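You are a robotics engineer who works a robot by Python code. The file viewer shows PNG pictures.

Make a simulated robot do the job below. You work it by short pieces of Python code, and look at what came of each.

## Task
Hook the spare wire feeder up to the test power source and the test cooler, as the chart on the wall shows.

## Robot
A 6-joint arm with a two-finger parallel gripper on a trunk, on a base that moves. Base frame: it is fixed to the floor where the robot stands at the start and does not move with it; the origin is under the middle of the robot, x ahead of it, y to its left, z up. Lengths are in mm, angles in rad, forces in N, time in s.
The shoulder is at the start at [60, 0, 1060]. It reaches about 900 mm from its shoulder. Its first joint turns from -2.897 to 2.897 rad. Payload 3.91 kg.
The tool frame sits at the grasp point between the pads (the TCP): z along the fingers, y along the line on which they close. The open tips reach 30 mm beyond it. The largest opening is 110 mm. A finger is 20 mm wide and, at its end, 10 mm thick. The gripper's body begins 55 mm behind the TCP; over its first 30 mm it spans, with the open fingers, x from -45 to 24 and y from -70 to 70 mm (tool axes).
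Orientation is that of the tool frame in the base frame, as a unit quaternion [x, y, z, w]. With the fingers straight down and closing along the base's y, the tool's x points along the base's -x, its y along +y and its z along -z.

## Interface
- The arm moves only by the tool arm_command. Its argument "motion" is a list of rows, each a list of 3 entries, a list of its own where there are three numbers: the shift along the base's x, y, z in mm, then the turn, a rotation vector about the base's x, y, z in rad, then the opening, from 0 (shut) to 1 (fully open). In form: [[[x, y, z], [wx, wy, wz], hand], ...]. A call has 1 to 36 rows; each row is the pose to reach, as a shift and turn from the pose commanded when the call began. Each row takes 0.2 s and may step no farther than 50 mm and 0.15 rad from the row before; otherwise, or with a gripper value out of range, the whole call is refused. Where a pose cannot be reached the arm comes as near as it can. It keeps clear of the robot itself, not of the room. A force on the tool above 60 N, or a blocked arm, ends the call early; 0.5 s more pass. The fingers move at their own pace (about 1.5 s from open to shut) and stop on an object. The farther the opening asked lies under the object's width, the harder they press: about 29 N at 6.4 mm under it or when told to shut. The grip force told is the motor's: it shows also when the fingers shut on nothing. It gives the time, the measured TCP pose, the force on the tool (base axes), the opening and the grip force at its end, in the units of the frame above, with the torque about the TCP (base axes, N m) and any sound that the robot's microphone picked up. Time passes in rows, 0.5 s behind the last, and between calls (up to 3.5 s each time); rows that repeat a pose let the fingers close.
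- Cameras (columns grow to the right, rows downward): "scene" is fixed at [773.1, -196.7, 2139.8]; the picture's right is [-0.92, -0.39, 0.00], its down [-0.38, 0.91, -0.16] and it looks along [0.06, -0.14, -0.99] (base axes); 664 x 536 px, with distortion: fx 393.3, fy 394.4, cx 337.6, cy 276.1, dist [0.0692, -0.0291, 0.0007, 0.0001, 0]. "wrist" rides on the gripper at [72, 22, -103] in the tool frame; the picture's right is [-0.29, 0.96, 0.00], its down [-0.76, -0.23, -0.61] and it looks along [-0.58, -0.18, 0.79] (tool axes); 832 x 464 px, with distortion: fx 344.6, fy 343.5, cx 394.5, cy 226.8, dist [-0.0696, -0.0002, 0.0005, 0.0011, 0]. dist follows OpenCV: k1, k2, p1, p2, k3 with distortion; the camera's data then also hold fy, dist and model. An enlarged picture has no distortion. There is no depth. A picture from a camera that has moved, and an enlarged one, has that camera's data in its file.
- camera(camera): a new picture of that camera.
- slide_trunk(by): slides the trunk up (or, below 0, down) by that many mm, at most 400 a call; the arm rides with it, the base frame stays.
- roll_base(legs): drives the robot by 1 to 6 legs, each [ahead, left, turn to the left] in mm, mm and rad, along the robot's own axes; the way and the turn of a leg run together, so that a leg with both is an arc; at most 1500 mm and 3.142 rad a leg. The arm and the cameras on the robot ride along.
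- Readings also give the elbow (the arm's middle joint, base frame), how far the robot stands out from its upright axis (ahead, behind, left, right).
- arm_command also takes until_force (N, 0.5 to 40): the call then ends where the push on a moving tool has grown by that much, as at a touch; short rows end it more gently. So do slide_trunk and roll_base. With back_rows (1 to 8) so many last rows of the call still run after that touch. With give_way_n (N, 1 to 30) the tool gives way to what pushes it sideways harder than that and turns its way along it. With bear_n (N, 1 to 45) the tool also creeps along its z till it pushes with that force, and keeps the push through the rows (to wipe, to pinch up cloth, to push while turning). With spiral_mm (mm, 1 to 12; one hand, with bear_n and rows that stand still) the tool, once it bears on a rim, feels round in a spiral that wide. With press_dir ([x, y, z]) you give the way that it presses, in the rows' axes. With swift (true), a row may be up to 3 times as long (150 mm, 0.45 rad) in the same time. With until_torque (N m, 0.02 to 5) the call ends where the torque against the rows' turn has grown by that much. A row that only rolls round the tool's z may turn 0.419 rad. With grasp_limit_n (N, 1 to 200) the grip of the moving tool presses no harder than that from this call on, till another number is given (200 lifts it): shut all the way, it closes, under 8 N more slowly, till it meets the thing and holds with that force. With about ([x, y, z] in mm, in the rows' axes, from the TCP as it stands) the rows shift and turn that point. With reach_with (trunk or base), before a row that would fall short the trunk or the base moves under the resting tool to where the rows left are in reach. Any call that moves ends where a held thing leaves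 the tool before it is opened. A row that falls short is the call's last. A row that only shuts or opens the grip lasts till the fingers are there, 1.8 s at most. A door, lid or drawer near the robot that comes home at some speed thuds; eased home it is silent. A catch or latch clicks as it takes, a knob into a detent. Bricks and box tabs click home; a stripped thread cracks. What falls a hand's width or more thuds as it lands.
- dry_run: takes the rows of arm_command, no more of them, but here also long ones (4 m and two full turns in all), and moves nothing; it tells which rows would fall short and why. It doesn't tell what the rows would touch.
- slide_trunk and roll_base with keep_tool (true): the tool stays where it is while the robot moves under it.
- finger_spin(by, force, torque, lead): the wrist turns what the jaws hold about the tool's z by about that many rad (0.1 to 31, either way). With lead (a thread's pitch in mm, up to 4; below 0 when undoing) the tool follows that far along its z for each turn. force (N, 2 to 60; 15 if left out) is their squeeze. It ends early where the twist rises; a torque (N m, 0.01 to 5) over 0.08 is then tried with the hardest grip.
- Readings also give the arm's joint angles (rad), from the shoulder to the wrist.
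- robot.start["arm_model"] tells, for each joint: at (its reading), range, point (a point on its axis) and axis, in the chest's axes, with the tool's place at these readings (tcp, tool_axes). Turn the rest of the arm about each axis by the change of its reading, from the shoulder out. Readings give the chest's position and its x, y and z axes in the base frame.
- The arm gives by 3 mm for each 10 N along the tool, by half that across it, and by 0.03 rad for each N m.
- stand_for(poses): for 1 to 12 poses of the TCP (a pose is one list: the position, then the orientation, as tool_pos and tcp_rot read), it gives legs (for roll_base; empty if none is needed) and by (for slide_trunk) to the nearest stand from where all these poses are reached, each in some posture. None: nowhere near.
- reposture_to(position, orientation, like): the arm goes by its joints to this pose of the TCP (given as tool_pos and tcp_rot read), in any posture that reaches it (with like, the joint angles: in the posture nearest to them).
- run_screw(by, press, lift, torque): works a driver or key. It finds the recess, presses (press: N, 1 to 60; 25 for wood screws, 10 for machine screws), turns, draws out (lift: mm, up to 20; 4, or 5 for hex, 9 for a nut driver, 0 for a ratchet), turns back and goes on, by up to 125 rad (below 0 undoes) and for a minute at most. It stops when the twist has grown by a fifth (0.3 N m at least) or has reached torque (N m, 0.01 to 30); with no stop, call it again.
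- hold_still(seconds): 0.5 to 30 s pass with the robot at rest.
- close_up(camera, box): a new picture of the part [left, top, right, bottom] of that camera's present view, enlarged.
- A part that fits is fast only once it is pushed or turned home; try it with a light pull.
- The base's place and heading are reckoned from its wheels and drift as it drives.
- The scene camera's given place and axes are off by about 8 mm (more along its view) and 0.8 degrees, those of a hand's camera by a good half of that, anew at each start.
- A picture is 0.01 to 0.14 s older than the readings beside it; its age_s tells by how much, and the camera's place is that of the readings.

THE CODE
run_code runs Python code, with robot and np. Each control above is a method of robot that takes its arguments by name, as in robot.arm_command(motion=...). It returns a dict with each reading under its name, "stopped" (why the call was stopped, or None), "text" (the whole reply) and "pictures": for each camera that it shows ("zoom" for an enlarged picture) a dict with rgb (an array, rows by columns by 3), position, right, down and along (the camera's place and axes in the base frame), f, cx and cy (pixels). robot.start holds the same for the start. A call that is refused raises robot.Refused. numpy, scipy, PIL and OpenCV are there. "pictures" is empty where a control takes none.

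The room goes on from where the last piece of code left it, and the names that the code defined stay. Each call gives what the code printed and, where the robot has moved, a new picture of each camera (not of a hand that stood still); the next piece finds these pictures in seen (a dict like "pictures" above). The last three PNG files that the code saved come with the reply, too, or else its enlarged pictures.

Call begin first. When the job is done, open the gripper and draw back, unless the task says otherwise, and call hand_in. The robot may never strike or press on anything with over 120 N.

Request:
begin()

```text
The code runs in /workdir/runs/start0.
clock: 0.0
tool_pos: [217.3, -243.3, 1309.8]
tcp_rot: [0.0, 1.0, 0.0, 0.0]
contact_force: [-1.1, 0.1, 0.3]
torque: [0.01, 0.0, 0.02]
finger_gap: 109.9
grasp_force: 0.0
joint angles: [0.997, -0.017, 0.0, 1.225, 0.0, 1.932, -0.995]
elbow: [40.0, 29.9, 1424.7]
trunk travel left (down, up): [-500.0, 90.0]
robot x, y, heading: [2.4, -2.3, -0.001]
stands out: [296.0, 296.0, 296.0, 312.0]
chest position: [-0.7, 0.8, 1058.9]
chest axes: [[1.0, 0.0, 0.0001], [0.0, 1.0, -0.0001], [-0.0001, 0.0001, 1.0]]
at 0 s; pictures: scene, wrist
```

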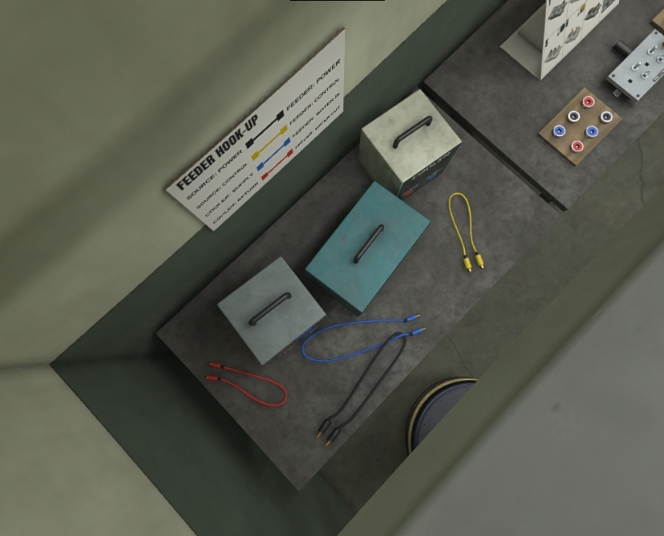

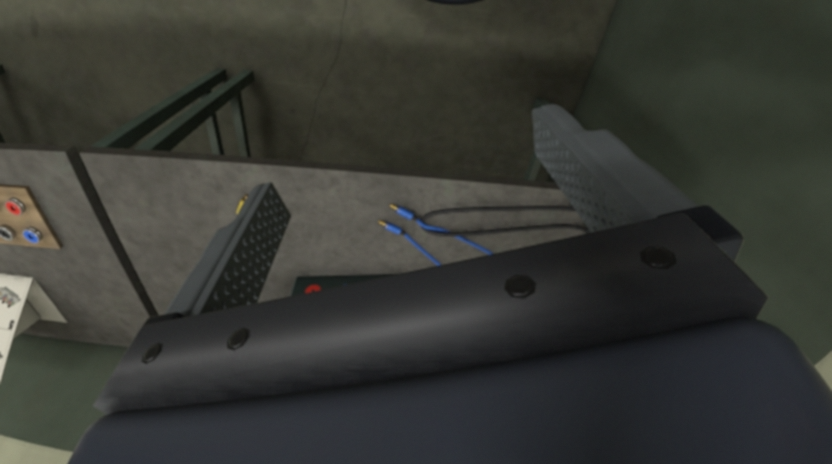

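```python
print(robot.start.keys())
print(robot.start['text'])
print(robot.start['arm_model'])
for k,v in robot.start['pictures'].items():
    print(k,{a:b for a,b in v.items() if a!='rgb'})
from PIL import Image
r=robot.close_up(camera='scene',box=[160,20,360,240]); Image.fromarray(r['pictures']['zoom']['rgb']).save('a.png')
print({a:b for a,b in r['pictures']['zoom'].items() if a!='rgb'})
r=robot.close_up(camera='scene',box=[190,240,440,460]); Image.fromarray(r['pictures']['zoom']['rgb']).save('b.png')
r=robot.close_up(camera='scene',box=[320,80,520,290]); Image.fromarray(r['pictures']['zoom']['rgb']).save('c.png')
```

```text
dict_keys(['stopped', 'text', 'clock', 'tool_pos', 'tcp_rot', 'contact_force', 'torque', 'finger_gap', 'grasp_force', 'joint angles', 'elbow', 'trunk travel left (down, up)', 'robot x, y, heading', 'stands out', 'chest position', 'chest axes', 'pictures', 'arm_model'])
clock: 0.0
tool_pos: [217.3, -243.3, 1309.8]
tcp_rot: [0.0, 1.0, 0.0, 0.0]
contact_force: [-1.1, 0.1, 0.3]
torque: [0.01, 0.0, 0.02]
finger_gap: 109.9
grasp_force: 0.0
joint angles: [0.997, -0.017, 0.0, 1.225, 0.0, 1.932, -0.995]
elbow: [40.0, 29.9, 1424.7]
trunk travel left (down, up): [-500.0, 90.0]
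robot x, y, heading: [2.4, -2.3, -0.001]
stands out: [296.0, 296.0, 296.0, 312.0]
chest position: [-0.7, 0.8, 1058.9]
chest axes: [[1.0, 0.0, 0.0001], [0.0, 1.0, -0.0001], [-0.0001, 0.0001, 1.0]]
{'at': [0.99623, -0.0171, 0.0, 1.22574, 0.00017, 1.93278, -0.99554], 'range': [[-2.86234, 2.86234], [-1.46608, 2.05949], [0.0, 0.0], [0.03491, 2.6529], [-2.86234, 2.86234], [-2.00713, 2.00713], [-3.00197, 3.00197]], 'point': [[60.1, -0.1, -165.5], [60.1, -0.1, 0.2], [59.1, 1.4, 109.3], [40.4, 30.2, 363.6], [100.8, -63.1, 373.6], [217.0, -242.4, 454.5], [217.0, -242.4, 384.5]], 'axis': [[-0.0001, 0.0001, -1.0], [0.8394, 0.5435, 0.0], [0.0, 0.0, 0.0], [0.8394, 0.5435, 0.0], [0.5083, -0.785, 0.3541], [0.8394, 0.5435, 0.0001], [0.0001, 0.0001, -1.0]], 'slides': [False, False, False, False, False, False, False], 'tcp': [217.0, -242.4, 249.5], 'tool_axes': [[-1.0, 0.0007, -0.0001], [0.0007, 1.0, 0.0001], [0.0001, 0.0001, -1.0]]}
scene {'position': array([ 773.1, -196.7, 2139.8]), 'right': array([-0.9217, -0.3879,  0.    ]), 'down': array([-0.3831,  0.9103, -0.1571]), 'along': array([ 0.0609, -0.1448, -0.9876]), 'f': 393.3, 'cx': 337.6, 'cy': 276.1, 'fy': 394.4, 'dist': array([ 0.0692, -0.0291,  0.0007,  0.0001,  0.    ]), 'model': 'radial', 'age_s': 0.084}
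wrist {'position': array([ 144.1, -218.7, 1412. ]), 'right': array([0.2898, 0.9571, 0.    ]), 'down': array([ 0.7605, -0.2303,  0.6072]), 'along': array([ 0.5812, -0.1759, -0.7946]), 'f': 344.6, 'cx': 394.5, 'cy': 226.8, 'fy': 343.5, 'dist': array([-0.0696, -0.0002,  0.0005,  0.0011,  0.    ]), 'model': 'radial', 'age_s': 0.028}
{'position': array([ 773.1, -196.7, 2139.8]), 'right': array([-0.9217, -0.3879,  0.    ]), 'down': array([-0.3831,  0.9103, -0.1571]), 'along': array([ 0.0609, -0.1448, -0.9876]), 'f': 984.3, 'cx': 523.4, 'cy': 625.2, 'age_s': 0.084}
at 0 s; pictures: a.png, b.png, c.png
```

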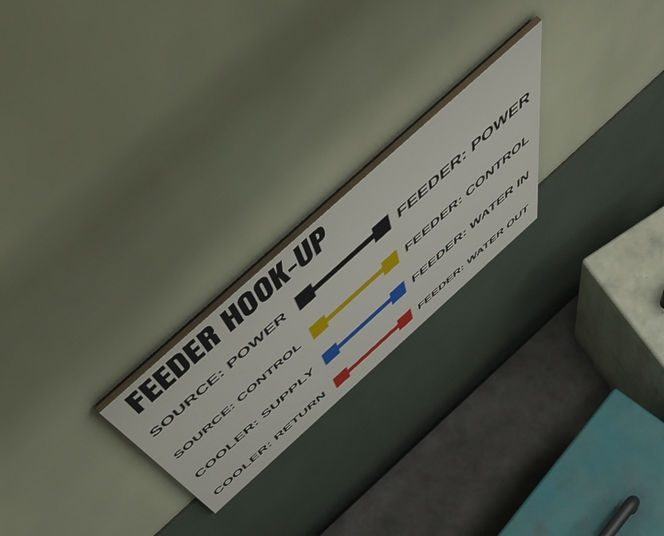

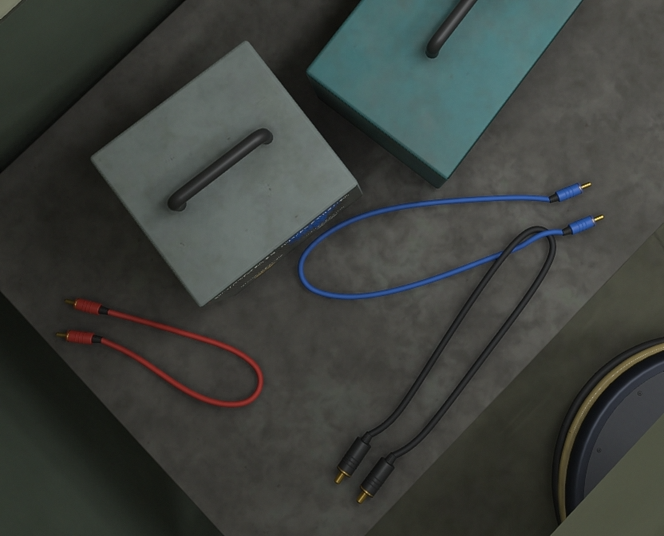

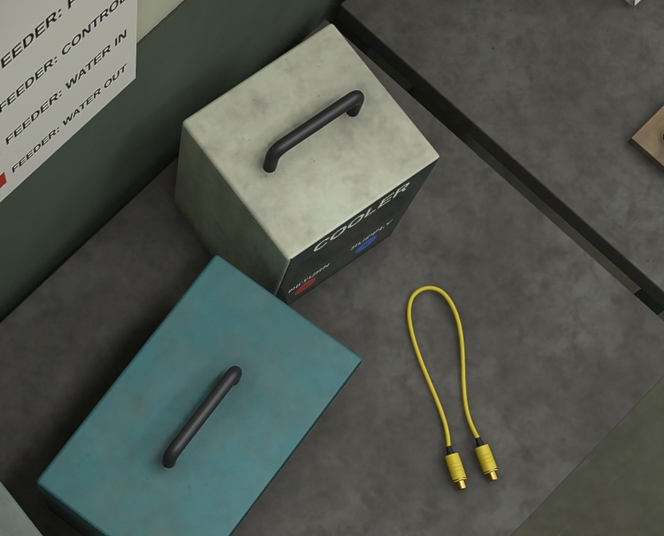

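```python
import cv2, numpy as np
from scipy.spatial.transform import Rotation as Rot
np.set_printoptions(precision=3,suppress=True,linewidth=160)
def ray(c,u,v):
    f=c['f'];fy=c.get('fy',f)
    if 'dist' in c:
        K=np.array([[f,0,c['cx']],[0,fy,c['cy']],[0,0,1]])
        p=cv2.undistortPointsIter(np.array([[[u,v]]],float),K,np.array(c['dist'],float),None,None,(3,100,1e-9))[0,0]
    else: p=[(u-c['cx'])/f,(v-c['cy'])/fy]
    d=p[0]*np.array(c['right'])+p[1]*np.array(c['down'])+np.array(c['along'])
    return np.array(c['position'],float),d/np.linalg.norm(d)
def onz(c,u,v,z):
    o,d=ray(c,u,v); return o+d*(z-o[2])/d[2]
def onplane(c,u,v,p,n):
    o,d=ray(c,u,v); return o+d*((np.array(p)-o)@n)/(d@n)
def tri(obs):
    A=np.zeros((3,3));b=np.zeros(3);rs=[]
    for c,u,v in obs:
        o,d=ray(c,u,v);M=np.eye(3)-np.outer(d,d);A+=M;b+=M@o;rs.append((o,M))
    p=np.linalg.solve(A,b)
    return p,np.array([np.linalg.norm(M@(p-o)) for o,M in rs])
def proj(c,p):
    q=np.array(p,float)-c['position'];x=q@c['right'];y=q@c['down'];z=q@c['along'];x/=z;y/=z
    if 'dist' in c:
        k1,k2,p1,p2,k3=c['dist'];r2=x*x+y*y;s=1+k1*r2+k2*r2*r2+k3*r2**3
        x,y=x*s+2*p1*x*y+p2*(r2+2*x*x),y*s+p1*(r2+2*y*y)+2*p2*x*y
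    return np.array([c['cx']+c['f']*x,c['cy']+c.get('fy',c['f'])*y])
S0=robot.start['pictures']['scene'];W0=robot.start['pictures']['wrist']
print(tri([(S0,419,317),(W0,379,222)]))
print(tri([(S0,425,329),(W0,390,206)]))
print(tri([(S0,588,102),(W0,14,206)]),tri([(S0,577,147),(W0,14,206)]),tri([(S0,592,131),(W0,31,236)]))
for z in (750,850,900):
  print(z)
  for n,p in dict(c1=(157,333),c2=(300,489),c3=(562,211),c4=(423,84)).items(): print(n,onz(S0,*p,z))
```

```text
(array([ 551.466, -372.04 ,  825.513]), array([4.146, 4.146]))
(array([ 519.745, -340.506,  824.325]), array([1.494, 1.494]))
(array([  267.85 , -1358.04 ,   730.666]), array([26.265, 26.265])) (array([  262.763, -1124.189,   844.391]), array([8.21, 8.21])) (array([  299.689, -1104.363,   915.092]), array([33.388, 33.388]))
750
c1 [1356.295   23.729  750.   ]
c2 [701.009 288.685 750.   ]
c3 [ 206.061 -932.356  750.   ]
c4 [  845.73  -1208.485   750.   ]
850
c1 [1314.333    7.869  850.   ]
c2 [706.196 253.76  850.   ]
c3 [ 246.861 -879.423  850.   ]
c4 [  840.504 -1135.685   850.   ]
900
c1 [1293.352   -0.062  900.   ]
c2 [708.79  236.298 900.   ]
c3 [ 267.261 -852.957  900.   ]
c4 [  837.891 -1099.284   900.   ]
at 0 s; pictures: none, as the robot has not moved
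```

```python
from PIL import ImageDraw
def projN(c,P):
    q=P-c['position'];x=q@c['right'];y=q@c['down'];z=q@c['along'];x=x/z;y=y/z
    if 'dist' in c:
        k1,k2,p1,p2,k3=c['dist'];r2=x*x+y*y;s=1+k1*r2+k2*r2*r2+k3*r2**3
        x,y=x*s+2*p1*x*y+p2*(r2+2*x*x),y*s+p1*(r2+2*y*y)+2*p2*x*y
    return c['cx']+c['f']*x,c['cy']+c.get('fy',c['f'])*y
def topview(c,z,xr=(100,1400),yr=(-1100,400),s=0.7,name='top.png',g=100):
    H=int((xr[1]-xr[0])*s);W=int((yr[1]-yr[0])*s)
    X=xr[1]-np.arange(H)/s;Y=yr[1]-np.arange(W)/s
    P=np.stack(np.broadcast_arrays(X[:,None],Y[None,:],z),-1).astype(float)
    u,v=projN(c,P)
    im=cv2.remap(c['rgb'],u.astype('f4'),v.astype('f4'),cv2.INTER_CUBIC)
    im=np.clip(255*(im/255.)**0.75,0,255).astype('u1')
    im=Image.fromarray(im);d=ImageDraw.Draw(im,'RGBA')
    for x in range(int(np.ceil(xr[0]/g)*g),int(xr[1]),g):
        d.line([(0,(xr[1]-x)*s),(W,(xr[1]-x)*s)],fill=(255,255,255,50));d.text((2,(xr[1]-x)*s),str(x))
    for y in range(int(np.ceil(yr[0]/g)*g),int(yr[1]),g):
        d.line([((yr[1]-y)*s,0),((yr[1]-y)*s,H)],fill=(255,255,255,50));d.text(((yr[1]-y)*s,2),str(y))
    im.save(name)
r=robot.close_up(camera='scene',box=[150,70,580,500]);Z0=r['pictures']['zoom']
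topview(Z0,818)
```

```text
at 0 s; pictures: top.png
```

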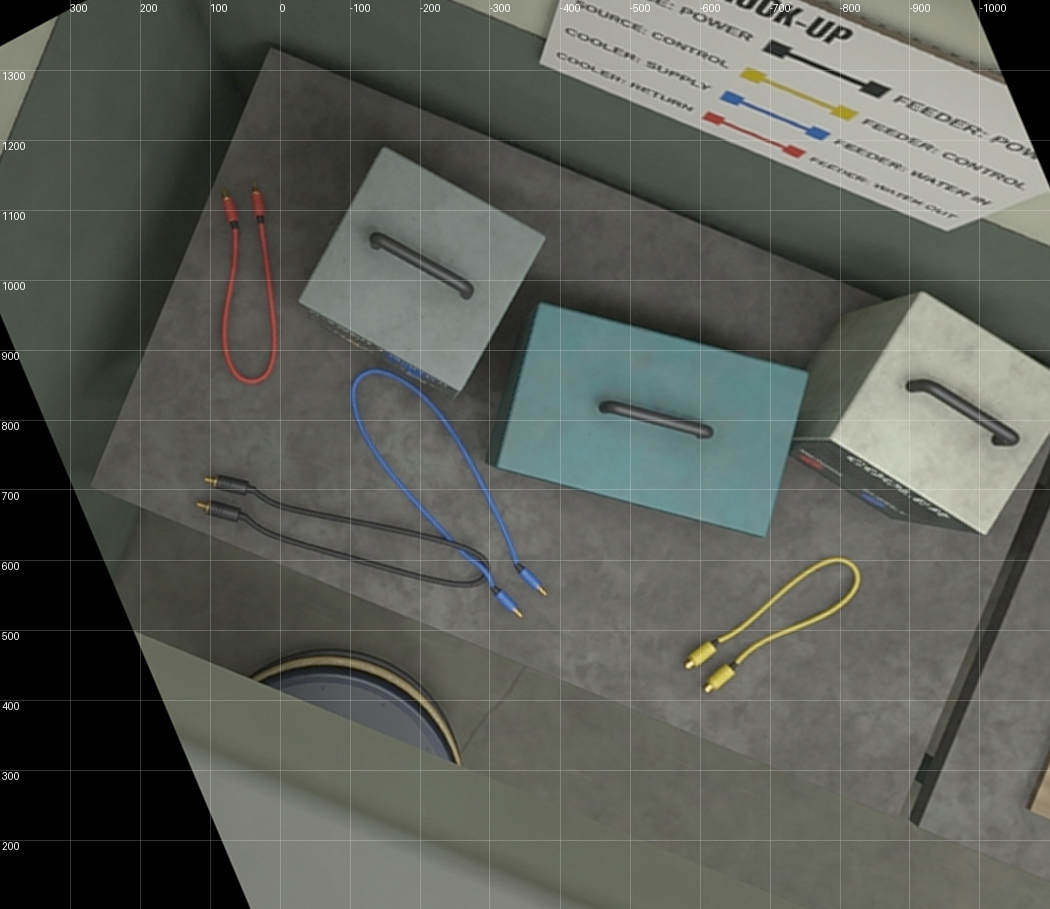

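```python
R0=np.diag([-1.,1,-1])
def Ryt(yaw,tilt,roll=0): return (Rot.from_euler('z',yaw)*Rot.from_euler('y',-tilt)*Rot.from_euler('x',roll)).as_matrix()@R0
ST={'r':robot.start,'g':1.0}
def P(): return np.array(ST['r']['tool_pos'],float)
def RM(): return Rot.from_quat(ST['r']['tcp_rot']).as_matrix()
def upd(r,show=True):
    ST['r']=r
    if show: print('t',r.get('clock'),'pos',r['tool_pos'],'F',r['contact_force'],'T',r['torque'],'gap',r['finger_gap'],r['grasp_force'],'q',r['joint angles'],'STOP:',r['stopped'], {k:r[k] for k in r if 'sound' in k or 'hear' in k})
    return r
def mkrows(way,g=None,step=40,astep=0.12):
    p0=P();Rr=RM();rows=[];pp=p0;Rp=Rr
    g=ST['g'] if g is None else g
    for p,R in way:
        p=pp if p is None else np.array(p,float);R=Rp if R is None else R
        w=Rot.from_matrix(R@Rp.T).as_rotvec()
        n=max(1,int(np.ceil(max(np.linalg.norm(p-pp)/step,np.linalg.norm(w)/astep))))
        for i in range(1,n+1):
            Ri=Rot.from_rotvec(w*i/n).as_matrix()@Rp
            rows.append([(pp+(p-pp)*i/n-p0).tolist(),Rot.from_matrix(Ri@Rr.T).as_rotvec().tolist(),g])
        pp=p;Rp=R
    return rows
def go(p=None,R=None,g=None,step=40,astep=0.12,show=True,**kw):
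    if g is not None: ST['g']=g
    p=P() if p is None else np.array(p,float);R=RM() if R is None else R
    while True:
        rows=mkrows([(p,R)],step=step,astep=astep)
        r=upd(robot.arm_command(motion=rows[:36],**kw),show)
        if len(rows)<=36 or r['stopped']: return r
def dry(way):
    rows=mkrows(way,step=400,astep=1.0);r=robot.dry_run(motion=rows);print(r['text']);return r
def save(c,name,gam=0.8):
    Image.fromarray(np.clip(255*(c['rgb']/255.)**gam,0,255).astype('u1')).save(name)
def zoom(cam,box,name=None,gam=0.8):
    c=robot.close_up(camera=cam,box=[int(b) for b in box])['pictures']['zoom']
    if name: save(c,name,gam)
    return c
def cam(n='wrist'): return robot.camera(camera=n)['pictures'][n]
dry([((560,-330,1130),Ryt(-0.386,0.8))])
r=go((560,-330,1130),Ryt(-0.386,0.8));print(r['text'])
```

```text
every row is in reach
t 2.5 pos [563.6, -331.4, 1128.8] F [-0.3, -0.3, 0.7] T [0.01, 0.0, 0.03] gap 109.9 0.0 q [0.648, 0.489, 0.0, 1.363, 0.37, 0.541, -0.508] STOP: None {}
clock: 2.5
tool_pos: [563.6, -331.4, 1128.8]
tcp_rot: [0.175, 0.905, -0.073, 0.38]
contact_force: [-0.3, -0.3, 0.7]
torque: [0.01, 0.0, 0.03]
finger_gap: 109.9
grasp_force: 0.0
joint angles: [0.648, 0.489, 0.0, 1.363, 0.37, 0.541, -0.508]
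elbow: [175.4, -86.5, 1395.5]
joints allow a turn about the tool's z of: [3.491, -2.443]
trunk travel left (down, up): [-500.0, 90.0]
robot x, y, heading: [2.4, -2.3, -0.001]
stands out: [613.0, 296.0, 296.0, 403.0]
chest position: [0.7, -0.2, 1060.9]
chest axes: [[1.0, 0.0, -0.0005], [0.0, 1.0, 0.0002], [0.0005, -0.0002, 1.0]]
at 2 s; pictures: scene, wrist
```

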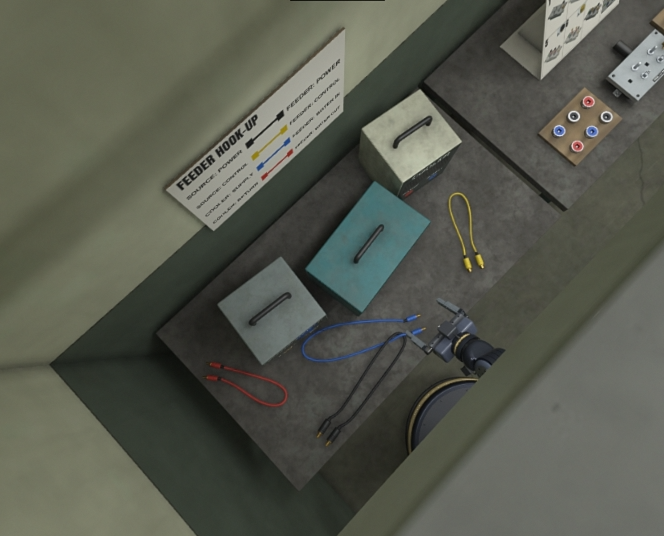

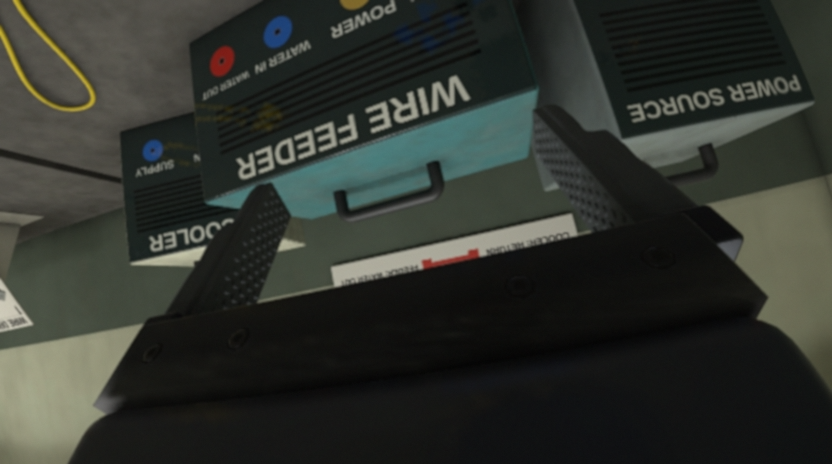

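```python
Wa=seen['wrist']
r=go((500,-300,1000),Ryt(-0.386,0.6))
Wb=cam();Image.fromarray(Wb['rgb'][::-1,::-1]).save('a.png')
r=go((560,-130,1000),Ryt(-0.15,0.6))
Wc=cam();Image.fromarray(Wc['rgb'][::-1,::-1]).save('b.png')
r=go((440,-480,1000),Ryt(-0.7,0.6))
Wd=cam();Image.fromarray(Wd['rgb'][::-1,::-1]).save('c.png')
```

```text
t 4.0 pos [495.6, -298.2, 999.2] F [0.1, 0.2, 0.5] T [-0.01, 0.0, 0.01] gap 109.9 0.1 q [0.658, 0.534, 0.0, 1.66, 0.403, 0.387, -0.599] STOP: None {}
t 5.4 pos [558.2, -127.7, 1001.9] F [-0.2, 0.2, 0.1] T [0.02, -0.01, 0.02] gap 109.9 0.1 q [0.278, 0.497, 0.0, 1.712, 0.204, 0.339, -0.295] STOP: None {}
t 8.4 pos [443.1, -481.1, 1000.1] F [0.6, 0.0, 0.8] T [0.01, 0.0, 0.0] gap 109.9 0.0 q [0.944, 0.723, 0.0, 1.332, 0.283, 0.518, -0.452] STOP: None {}
at 8 s; pictures: scene, wrist, a.png, b.png, c.png
```

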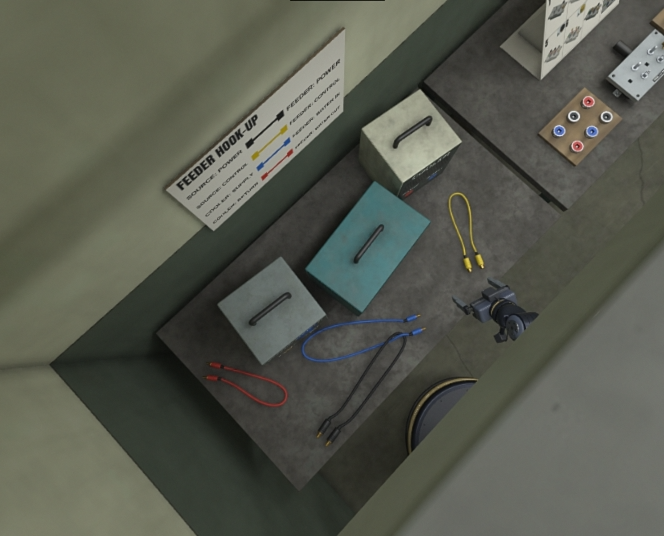

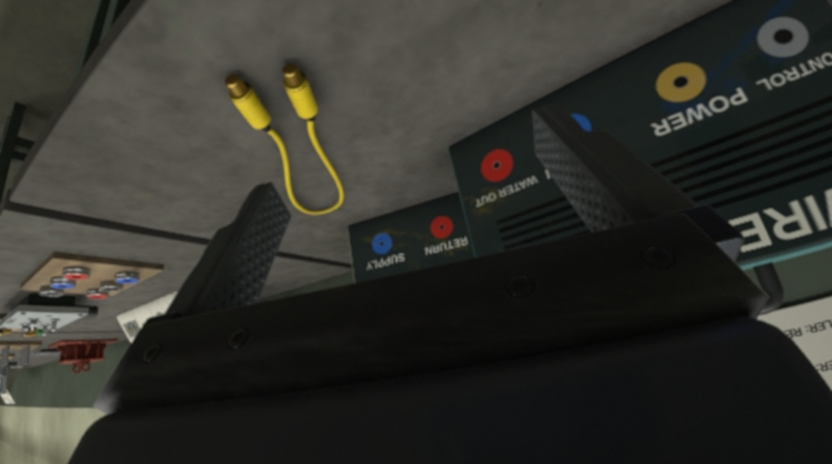

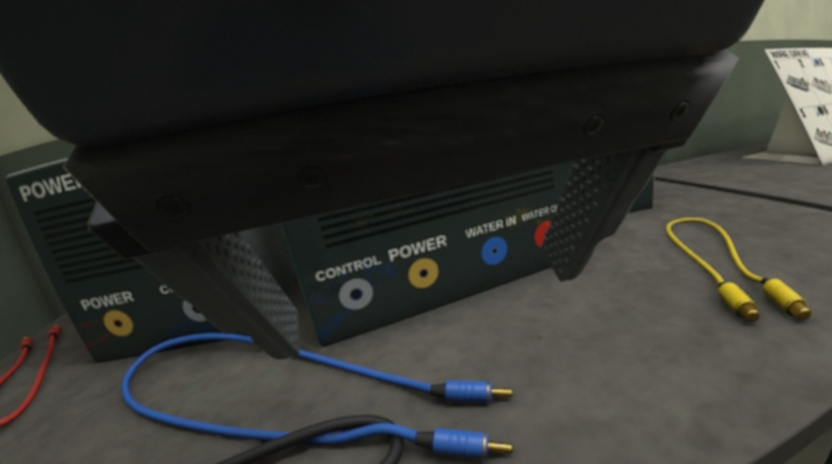

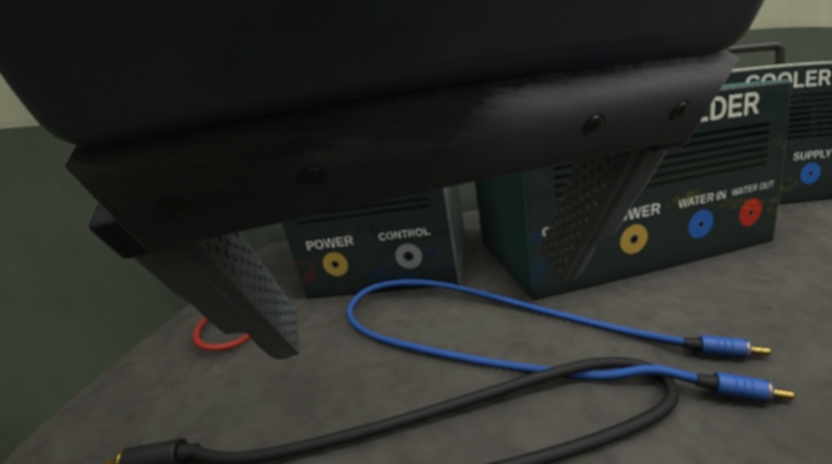

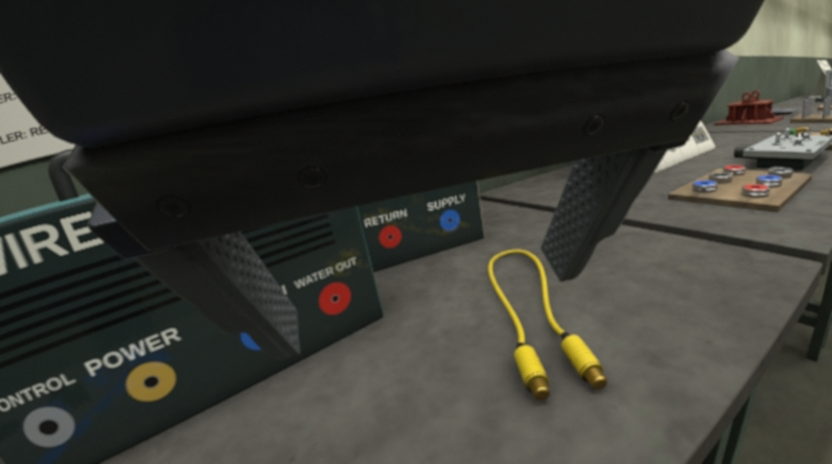

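```python
def F(c,u,v): return (c,831-u,463-v)
obs=dict(
fC=[F(Wb,356,294),F(Wd,48,427)],
fP=[F(Wb,424,273),F(Wc,634,239),F(Wd,151,382)],
fI=[F(Wb,494,251),F(Wc,701,224),(Wa,277,32)],
fO=[F(Wc,750,212),F(Wd,335,298),(Wa,222,61)],
sP=[F(Wb,118,323),F(Wc,335,264)],
cS=[F(Wc,810,173),F(Wd,450,220),(Wa,152,150)])
SK={}
for k,o in obs.items():
    SK[k],e=tri(o);print(k,SK[k],e)
print('blue',tri([F(Wb,512,393),F(Wc,770,351)]),tri([F(Wb,512,448),F(Wc,794,395)]))
print('yel',tri([F(Wb,752,314),F(Wd,542,393)]),tri([F(Wb,803,312),F(Wd,599,382)]))
print('feeder corners',tri([F(Wb,322,345),F(Wc,534,299)]),tri([F(Wc,773,240),F(Wd,382,317)]))
print('src corner',tri([F(Wb,94,361),F(Wc,306,297)]))
r=upd(robot.hold_still(seconds=0.5))
```

```text
fC [ 708.533 -330.76   890.044] [1.045 1.045]
fP [ 689.884 -402.268  888.362] [0.83  1.74  1.663]
fI [ 670.568 -490.813  885.694] [0.598 1.76  1.191]
fO [ 651.162 -559.946  887.184] [1.992 1.133 0.892]
sP [887.521 -99.867 887.816] [0.958 0.958]
cS [ 675.404 -807.476  884.953] [1.474 0.737 1.093]
blue (array([ 538.377, -370.408,  845.049]), array([0.696, 0.696])) (array([ 507.105, -336.496,  844.878]), array([0.967, 0.967]))
yel (array([ 439.672, -561.931,  853.411]), array([0.473, 0.473])) (array([ 407.659, -587.535,  853.219]), array([0.591, 0.591]))
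feeder corners (array([ 721.204, -285.533,  842.846]), array([1.394, 1.394])) (array([ 636.939, -600.233,  842.401]), array([1.484, 1.484]))
src corner (array([913.335, -50.975, 844.261]), array([1.184, 1.184]))
t 8.9 pos [443.1, -480.9, 1000.3] F [-0.4, 0.6, -0.4] T [0.03, -0.01, -0.01] gap 109.9 0.0 q [0.944, 0.723, 0.0, 1.332, 0.283, 0.518, -0.45] STOP: None {}
at 9 s; pictures: scene, wrist
```

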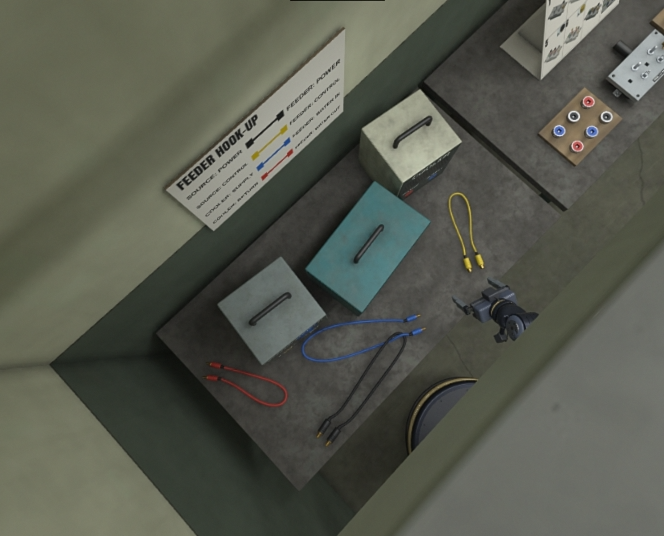

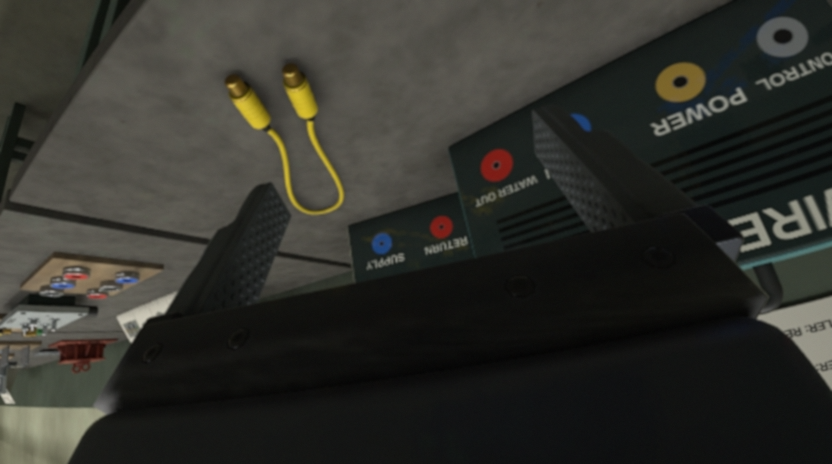

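```python
def flipsave(c,name,gam=0.8):
    Image.fromarray(np.clip(255*(c['rgb'][::-1,::-1]/255.)**gam,0,255).astype('u1')).save(name)
c=zoom('wrist',[630,0,832,130]);flipsave(c,'a.png')
c=zoom('wrist',[190,50,360,145]);flipsave(c,'b.png')
c=zoom('wrist',[340,130,560,280]);flipsave(c,'c.png')
print({a:b for a,b in c.items() if a!='rgb'},c['rgb'].shape)
```

```text
{'position': array([ 366.9, -388.7, 1044. ]), 'right': array([0.799, 0.579, 0.166]), 'down': array([ 0.07 , -0.362,  0.929]), 'along': array([ 0.598, -0.731, -0.33 ]), 'f': 1034.4, 'cx': 244.5, 'cy': 298.0, 'age_s': 0.045} (461, 832, 3)
at 9 s; pictures: a.png, b.png, c.png
```

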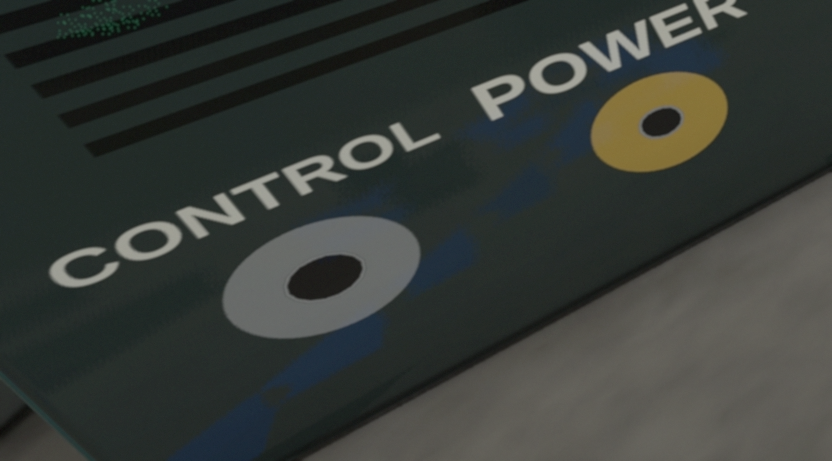

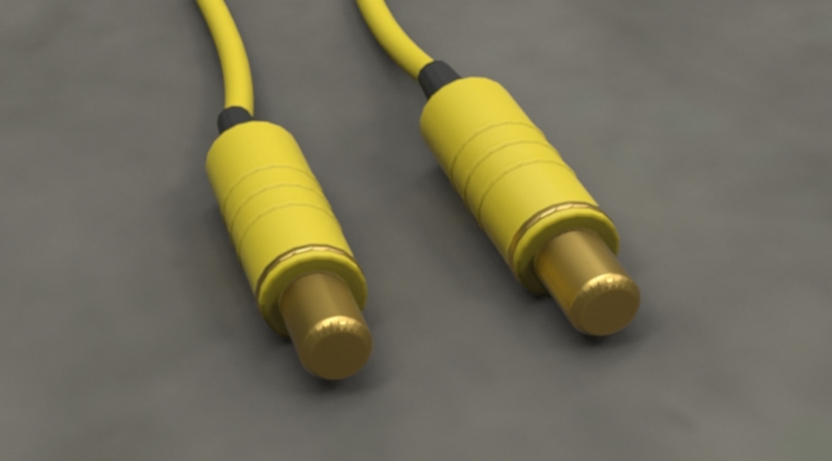

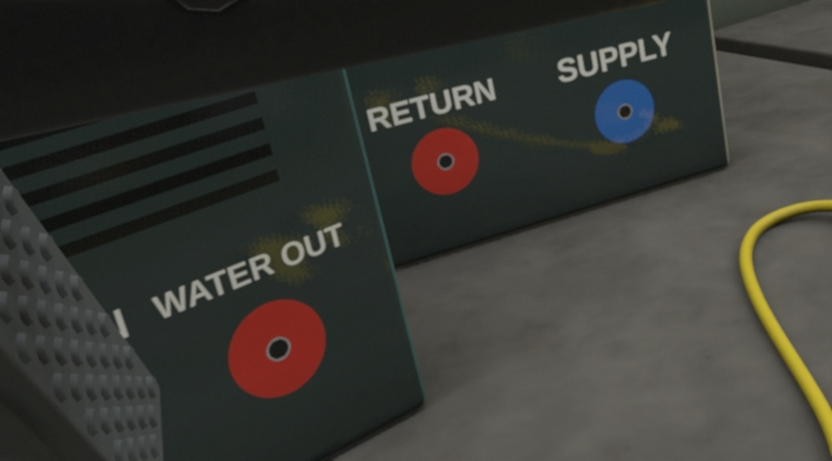

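```python
from scipy.optimize import least_squares
from scipy.ndimage import map_coordinates, gaussian_filter
def go(p=None,R=None,g=None,step=40,astep=0.12,show=True,settle=2,**kw):
    if g is not None: ST['g']=g
    p=P() if p is None else np.array(p,float);R=RM() if R is None else R
    while True:
        rows=mkrows([(p,R)],step=step,astep=astep)
        n=len(rows)
        if n<=36: rows=rows+[rows[-1]]*min(settle,36-n)
        r=upd(robot.arm_command(motion=rows[:36],**kw),show)
        if n<=36 or r['stopped']: return r
CAL=np.zeros(6)
def cc(c,cal=None):
    cal=CAL if cal is None else cal
    M=np.stack([c['right'],c['down'],c['along']],1)
    M2=M@Rot.from_rotvec(cal[:3]).as_matrix()
    d=dict(c);d['right'],d['down'],d['along']=M2.T;d['position']=c['position']+M@cal[3:]
    return d
def nv(yaw): return np.array([np.cos(yaw),np.sin(yaw),0.])
def lv(yaw): return np.array([-np.sin(yaw),np.cos(yaw),0.])
EZ=np.array([0,0,1.])
def rect(c,p,ex,ey,half=30,s=5):
    hx,hy=(half,half) if np.isscalar(half) else half
    a=np.arange(-hx*s,hx*s+1)/s;b=np.arange(-hy*s,hy*s+1)/s
    Pp=np.array(p)+a[None,:,None]*ex+b[:,None,None]*ey
    u,v=projN(c,Pp)
    return cv2.remap(c['rgb'],u.astype('f4'),v.astype('f4'),cv2.INTER_LINEAR)
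def finddisc(c,p,yaw,rr=(13,20),half=32,s=5):
    ex=-lv(yaw);ey=-EZ
    im=rect(c,p,ex,ey,half,s)
    g=gaussian_filter(im.astype(float).max(2),1.0)
    k=np.zeros((int(36*s)+1,)*2,'f4');yy,xx=np.mgrid[:k.shape[0],:k.shape[0]]-18*s;rd=np.hypot(xx,yy)/s
    k[(rd<14)&(rd>7)]=1;k/=k.sum()
    m=cv2.filter2D(g.astype('f4'),-1,k,borderType=cv2.BORDER_CONSTANT)
    w=m.copy();yy,xx=np.mgrid[:m.shape[0],:m.shape[1]];w[np.hypot(xx-half*s,yy-half*s)>14*s]=0
    cy,cx=np.unravel_index(w.argmax(),w.shape);cx=float(cx);cy=float(cy)
    for it in range(3):
        th=np.linspace(0,2*np.pi,90,endpoint=False);rs=np.arange(rr[0]*s,rr[1]*s,0.25)
        X=cx+np.cos(th)[:,None]*rs;Y=cy+np.sin(th)[:,None]*rs
        pr=map_coordinates(g,[Y,X],order=1);gr=-np.gradient(gaussian_filter(pr,(0,3)),axis=1)
        j=gr.argmax(1);ex_=X[np.arange(90),j];ey_=Y[np.arange(90),j]
        f=least_squares(lambda x:np.hypot(ex_-x[0],ey_-x[1])-x[2],[cx,cy,np.median(rs[j])],loss='cauchy',f_scale=1.5)
        cx,cy,rad=f.x
    q=np.array(p)+(cx/s-half)*ex+(cy/s-half)*ey
    inl=np.mean(np.abs(f.fun)<0.5*s)
    cv2.circle(im,(int(cx*16),int(cy*16)),int(rad*16),(0,255,0),1,cv2.LINE_AA,4)
    return q,rad/s,inl,im
YAW=dict(f=np.arctan2(-(708.5-651.2),(559.9-330.8)),s=-0.5,c=-0.55)
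print(YAW)
SK['sC']=onplane(*F(Wc,409,255),SK['sP'],nv(YAW['s']));SK['cR']=onplane(*F(Wd,390,236),SK['cS'],nv(YAW['c']))
print(SK)
def visible(c,p):
    q=np.array(p)-c['position']
    if q@c['along']<50 or np.hypot(q@c['right'],q@c['down'])/(q@c['along'])>1.4: return False
    u,v=proj(c,p)
    return 25<u<806 and 20<v<310-(u-170)*0.18-15
def shoot(keys,store,ims=None):
    w=cam()
    for k in keys:
        if not visible(cc(w),SK[k]): continue
        u,v=proj(cc(w),SK[k]);
        z=zoom('wrist',[max(0,u-70),max(0,v-45),min(832,u+70),min(464,v+45)])
        q,rad,inl,im=finddisc(cc(z),SK[k],YAW[k[0]])
        uv=proj(cc(z),q)
        print(k,q,round(rad,2),round(inl,2))
        if ims is not None: ims.append(im[::2,::2])
        if inl>0.8: store.append((k,{a:b for a,b in z.items() if a!='rgb'},uv))
    return w
def sheet(ims,name,n=6):
    h,w,_=ims[0].shape;rows=(len(ims)+n-1)//n
    o=np.zeros((rows*h,min(n,len(ims))*w,3),'u1')
    for i,m in enumerate(ims): o[i//n*h:(i//n+1)*h,i%n*w:(i%n+1)*w]=m
    Image.fromarray(o).save(name)
OB=[];ims=[]
shoot(SK.keys(),OB,ims)
sheet(ims,'a.png')
```

```text
{'f': np.float64(-0.2450813641637834), 's': -0.5, 'c': -0.55}
{'fC': array([ 708.533, -330.76 ,  890.044]), 'fP': array([ 689.884, -402.268,  888.362]), 'fI': array([ 670.568, -490.813,  885.694]), 'fO': array([ 651.162, -559.946,  887.184]), 'sP': array([887.521, -99.867, 887.816]), 'cS': array([ 675.404, -807.476,  884.953]), 'sC': array([ 839.424, -187.908,  887.545]), 'cR': array([ 727.464, -722.564,  886.985])}
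fP [ 689.908 -402.172  891.383] 16.69 1.0
fI [ 671.205 -488.264  889.33 ] 17.08 0.42
fO [ 651.398 -559.003  889.283] 16.82 1.0
cS [ 676.591 -805.539  886.894] 16.86 1.0
cR [ 727.991 -721.704  887.648] 16.84 1.0
at 9 s; pictures: a.png
```

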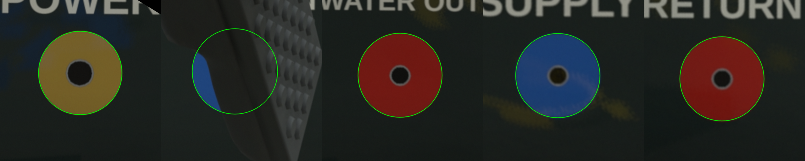

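```python
ims=[]
views=[((520,-560,960),Ryt(-0.5,0.6)),((560,-520,1000),Ryt(-0.25,0.35)),((560,-450,960),Ryt(-0.25,0.7,0.35)),((580,-400,960),Ryt(0.1,0.5,-0.3)),
((560,-330,1000),Ryt(-0.6,0.45,0.2)),((600,-290,960),Ryt(-0.1,0.7)),((700,-120,960),Ryt(-0.4,0.6)),((720,-60,1000),Ryt(-0.1,0.35,-0.2))]
dry(views)
for p,R in views:
    r=go(p,R)
    if r['stopped']: break
    shoot(SK.keys(),OB,ims)
sheet(ims,'a.png',7)
```

```text
every row is in reach
t 10.3 pos [517.9, -562.0, 958.8] F [0.4, 0.1, -0.3] T [0.02, 0.0, 0.02] gap 109.9 0.1 q [0.955, 1.08, 0.0, 0.794, 0.367, 0.754, -0.658] STOP: None {}
fP [ 688.977 -405.893  892.413] 16.53 1.0
fI [ 670.722 -490.195  890.362] 16.8 0.76
fO [ 650.887 -561.046  890.79 ] 16.68 1.0
cS [ 676.326 -805.971  888.611] 16.74 1.0
cR [ 727.404 -722.661  889.089] 16.72 1.0
t 11.4 pos [562.7, -519.9, 1000.7] F [0.1, -0.3, 0.2] T [-0.02, 0.03, -0.01] gap 109.9 0.1 q [0.86, 1.192, 0.0, 0.372, 0.211, 1.292, -0.644] STOP: None {}
fC [ 707.199 -336.094  894.641] 16.67 1.0
fP [ 688.722 -406.916  894.581] 16.55 0.82
fI [ 670.327 -491.775  891.268] 16.97 1.0
fO [ 650.428 -562.884  892.464] 16.83 1.0
cS [ 667.326 -820.652  878.513] 16.93 0.37
cR [ 726.137 -724.728  891.355] 16.78 1.0
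t 12.9 pos [559.1, -446.4, 961.3] F [-0.1, -0.4, 0.7] T [-0.03, 0.01, -0.01] gap 109.9 0.1 q [0.93, 1.059, 0.0, 0.902, 0.853, 1.031, -1.21] STOP: None {}
fC [ 707.673 -334.198  890.661] 16.94 0.83
fP [ 688.909 -406.166  890.754] 16.84 1.0
fI [ 670.099 -492.687  889.311] 17.1 1.0
fO [ 653.733 -549.668  895.992] 15.2 0.38
sP [ 886.439 -101.847  889.631] 17.07 1.0
sC [ 838.734 -189.171  889.724] 17.06 1.0
t 14.4 pos [579.3, -402.4, 958.3] F [0.1, 0.6, -0.3] T [0.0, -0.02, 0.01] gap 109.9 0.0 q [0.7, 0.887, 0.0, 1.166, 0.251, 0.536, -0.902] STOP: None {}
fC [ 707.527 -334.783  889.839] 16.77 0.77
fP [ 688.966 -405.938  889.67 ] 16.74 1.0
fI [ 670.016 -493.021  887.796] 17.08 1.0
fO [ 650.164 -563.937  888.342] 16.94 1.0
cS [ 674.027 -809.722  887.708] 16.86 1.0
cR [ 725.755 -725.352  887.872] 17.21 0.53
t 16.2 pos [559.8, -329.5, 1000.1] F [0.7, 0.0, -0.2] T [0.0, 0.0, 0.02] gap 109.9 0.1 q [0.66, 0.726, 0.0, 1.285, 0.346, 0.721, -0.319] STOP: None {}
fC [ 709.103 -328.48   893.566] 16.76 1.0
fP [ 690.644 -399.23   893.435] 16.7 1.0
fI [ 671.56  -486.846  890.926] 16.99 1.0
fO [ 652.019 -556.522  891.887] 16.8 0.76
sP [887.781 -99.392 892.504] 16.88 1.0
sC [ 840.598 -185.76   892.059] 16.9 1.0
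t 17.7 pos [599.9, -290.2, 959.5] F [0.2, -0.2, 0.1] T [0.0, 0.0, -0.03] gap 109.9 0.2 q [0.593, 0.789, 0.0, 1.405, 0.799, 0.433, -1.145] STOP: None {}
fC [ 708.546 -330.708  889.499] 16.81 1.0
fP [ 690.009 -401.77   889.459] 16.76 0.68
fI [ 670.76  -490.044  887.738] 17.03 1.0
fO [ 651.144 -560.021  888.277] 16.91 1.0
sP [ 885.844 -102.937  871.6  ] 16.08 0.3
sC [ 838.39  -189.801  889.796] 14.71 0.4
cR [ 728.219 -721.332  877.446] 14.9 0.23
t 19.8 pos [699.0, -119.4, 960.8] F [-0.7, 0.4, 0.1] T [-0.04, -0.02, 0.01] gap 109.9 0.3 q [0.14, 0.864, 0.0, 1.213, -0.298, 0.499, 0.483] STOP: None {}
fC [ 711.021 -320.813  890.824] 16.67 1.0
fP [ 692.825 -390.507  890.531] 16.62 1.0
fI [ 672.62  -482.607  887.799] 17.01 1.0
fO [ 653.8   -549.402  888.522] 16.88 1.0
sP [889.25  -96.703 889.826] 16.78 0.81
sC [ 842.077 -183.052  889.152] 16.84 1.0
t 21.3 pos [721.5, -63.7, 1001.3] F [-1.3, 0.3, 0.6] T [0.03, -0.02, -0.01] gap 109.9 0.1 q [0.024, 0.937, 0.0, 0.874, -0.269, 1.009, 0.215] STOP: None {}
fC [ 709.943 -325.123  891.415] 16.98 1.0
fP [ 691.496 -395.824  891.52 ] 16.98 1.0
sP [888.38  -98.294 889.611] 16.91 1.0
sC [ 840.913 -185.183  889.294] 16.99 1.0
at 21 s; pictures: scene, wrist, a.png
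```

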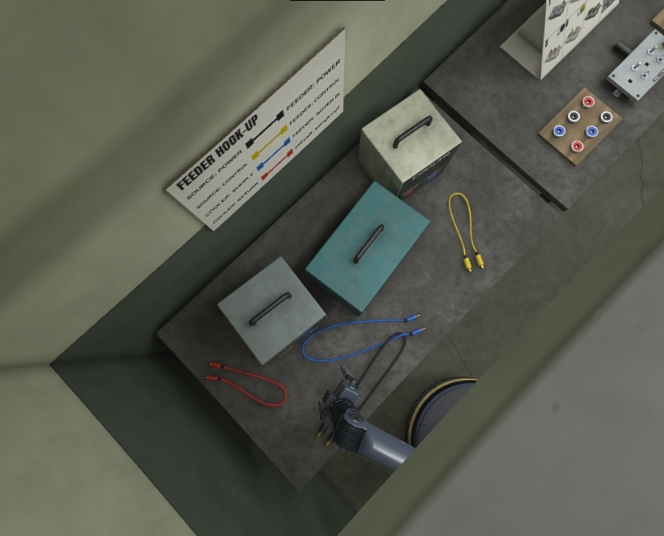

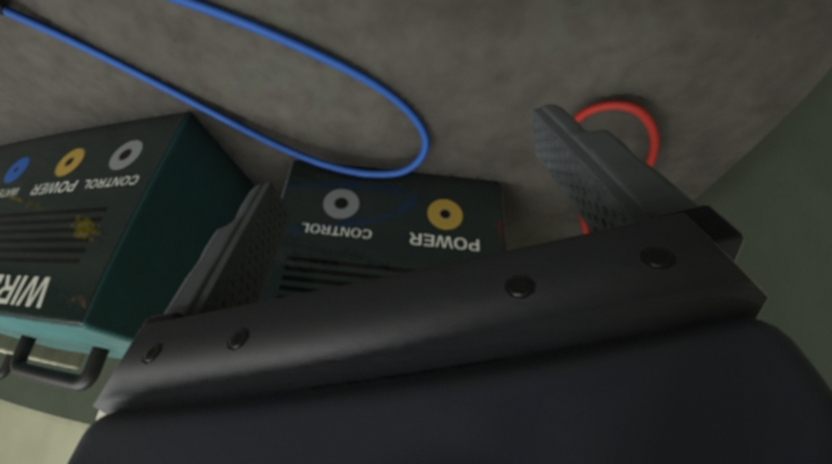

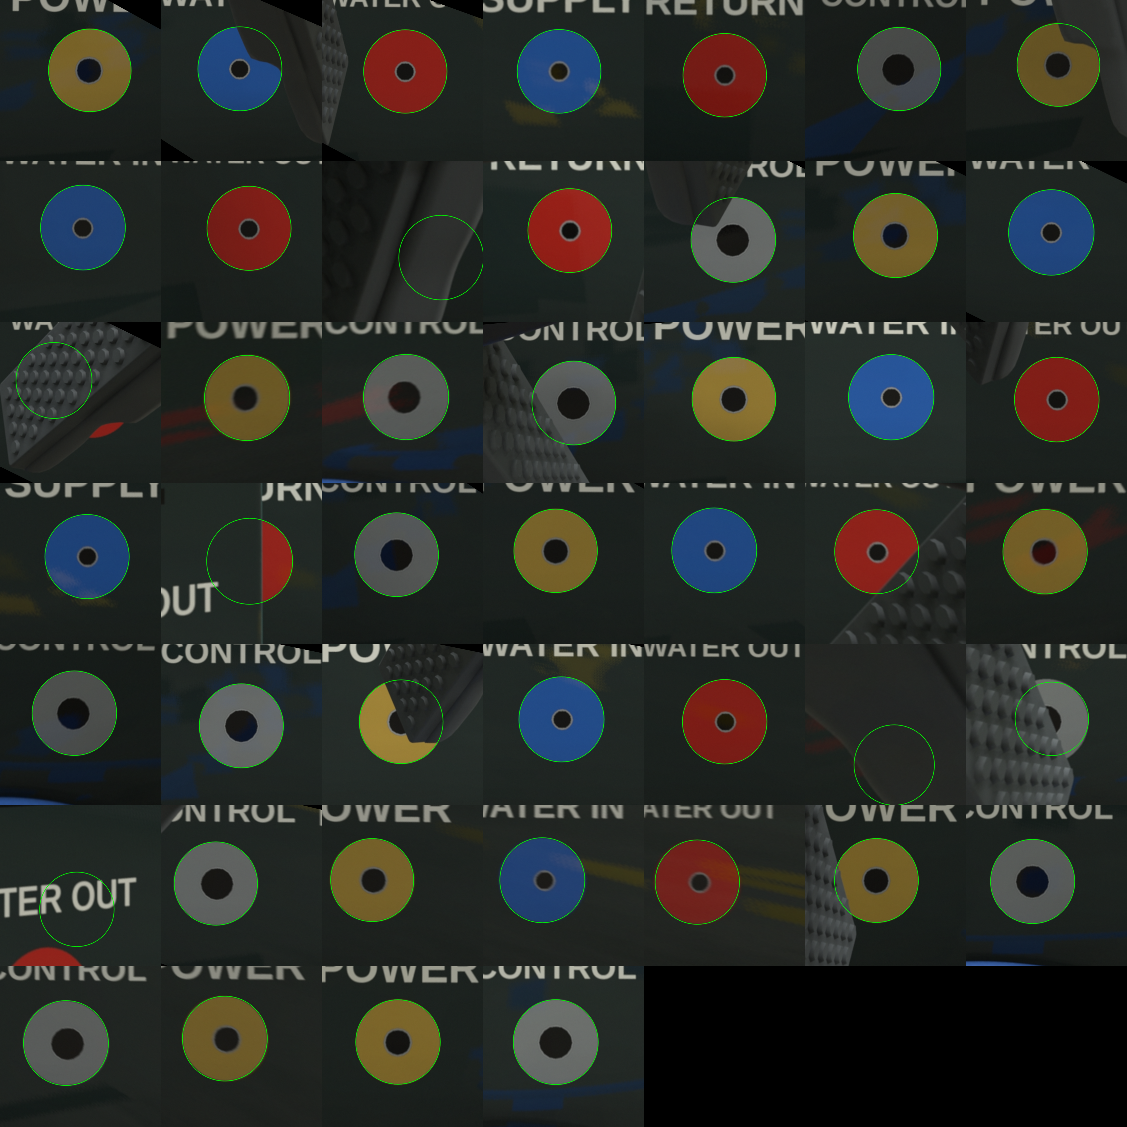

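```python
keys=list(SK)
def resid(x,OB,keys,cal=None):
    cl=x[:6] if cal is None else cal;out=[]
    for k,c,uv in OB:
        p=x[6+3*keys.index(k):9+3*keys.index(k)]
        o,d=ray(cc(c,cl),*uv);e=np.cross(p-o,d);out+=list(e)
    return np.array(out+list(x[:3]/0.008*0.4)+list(x[3:6]/4*0.4))
f=least_squares(resid,np.r_[np.zeros(6),np.concatenate([SK[k] for k in keys])],args=(OB,keys),loss='soft_l1',f_scale=0.5,x_scale='jac')
print(f.x[:6],np.sqrt(np.mean(f.fun[:-6]**2)*3))
C=np.linalg.inv(f.jac.T@f.jac)*0.4**2;print(np.sqrt(np.diag(C))[:6])
for i,k in enumerate(keys): print(k,f.x[6+3*i:9+3*i],np.sqrt(np.diag(C))[6+3*i:9+3*i])
for (k,c,uv),e in zip(OB,f.fun[:-6].reshape(-1,3)): print(k,c['position'],e)
```

```text
[-0.012  0.003 -0.002 -2.952  2.952  4.624] 0.4547091581223133
[0.002 0.001 0.001 0.63  0.78  0.526]
fC [ 719.189 -337.794  890.984] [0.453 0.506 0.603]
fP [ 700.488 -410.614  890.912] [0.496 0.503 0.626]
fI [ 678.392 -498.344  891.041] [0.576 0.556 0.668]
fO [ 659.393 -570.26   891.209] [0.66  0.647 0.707]
sP [ 897.844 -104.13   891.625] [0.775 0.555 0.671]
cS [ 684.7   -819.928  891.989] [1.83  2.874 1.006]
sC [ 849.874 -191.999  891.464] [0.594 0.561 0.621]
cR [ 736.351 -734.561  892.307] [2.125 1.984 1.207]
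fP [ 366.9 -388.7 1044. ] [0.302 0.66  0.585]
fO [ 366.9 -388.7 1044. ] [0.365 0.54  0.076]
cS [ 366.9 -388.7 1044. ] [ 0.127  0.302 -0.578]
cR [ 366.9 -388.7 1044. ] [ 0.207  0.322 -0.217]
fP [ 427.1 -485.8 1003.8] [0.29  0.019 0.707]
fO [ 427.1 -485.8 1003.8] [ 0.203 -0.167  0.529]
cS [ 427.1 -485.8 1003.8] [-0.091 -0.209  0.403]
cR [ 427.1 -485.8 1003.8] [ 0.032 -0.199  0.518]
fC [ 468.2 -474.7 1073.2] [-0.17   0.21  -0.068]
fP [ 468.2 -474.7 1073.2] [-0.144  0.085 -0.149]
fI [ 468.2 -474.7 1073.2] [0.234 0.215 0.245]
fO [ 468.2 -474.7 1073.2] [-0.26  -0.03  -0.254]
cR [ 468.2 -474.7 1073.2] [-0.222 -0.107 -0.175]
fC [ 435. -431.  995.] [ 0.095 -0.378 -0.101]
fP [ 435. -431.  995.] [-0.218 -0.428 -0.65 ]
fI [ 435. -431.  995.] [-0.368 -0.176 -0.739]
sP [ 435. -431.  995.] [ 0.42  -0.615 -0.108]
sC [ 435. -431.  995.] [ 0.336 -0.633 -0.159]
fP [ 466.8 -363.3 1004.3] [-0.081 -0.027 -0.151]
fI [ 466.8 -363.3 1004.3] [0.081 0.062 0.075]
fO [ 466.8 -363.3 1004.3] [-0.192  0.007 -0.327]
cS [ 466.8 -363.3 1004.3] [-0.049 -0.042  0.075]
fC [ 468.4 -265.6 1064.3] [-0.016  0.05  -0.042]
fP [ 468.4 -265.6 1064.3] [-0.163 -0.143 -0.102]
fI [ 468.4 -265.6 1064.3] [-0.121 -0.133  0.028]
sP [ 468.4 -265.6 1064.3] [-0.233  0.385 -0.204]
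sC [ 468.4 -265.6 1064.3] [-0.096  0.254 -0.095]
fC [ 480.9 -254.9  992.7] [-0.047 -0.381  0.183]
fI [ 480.9 -254.9  992.7] [-0.094 -0.159  0.191]
fO [ 480.9 -254.9  992.7] [-0.304 -0.165 -0.018]
fC [ 599.2  -52.2 1004.5] [0.209 0.074 0.033]
fP [ 599.2  -52.2 1004.5] [0.129 0.02  0.05 ]
fI [ 599.2  -52.2 1004.5] [ 0.338  0.087 -0.107]
fO [ 599.2  -52.2 1004.5] [ 0.178 -0.017  0.168]
sP [ 599.2  -52.2 1004.5] [ 0.092 -0.127  0.29 ]
sC [ 599.2  -52.2 1004.5] [0.125 0.012 0.259]
fC [ 623.5   -9.8 1066.2] [ 0.133  0.125 -0.16 ]
fP [ 623.5   -9.8 1066.2] [-0.048 -0.038  0.066]
sP [ 623.5   -9.8 1066.2] [ 0.084  0.358 -0.052]
sC [ 623.5   -9.8 1066.2] [ 0.083  0.236 -0.133]
at 21 s; pictures: none, as the robot has not moved
```

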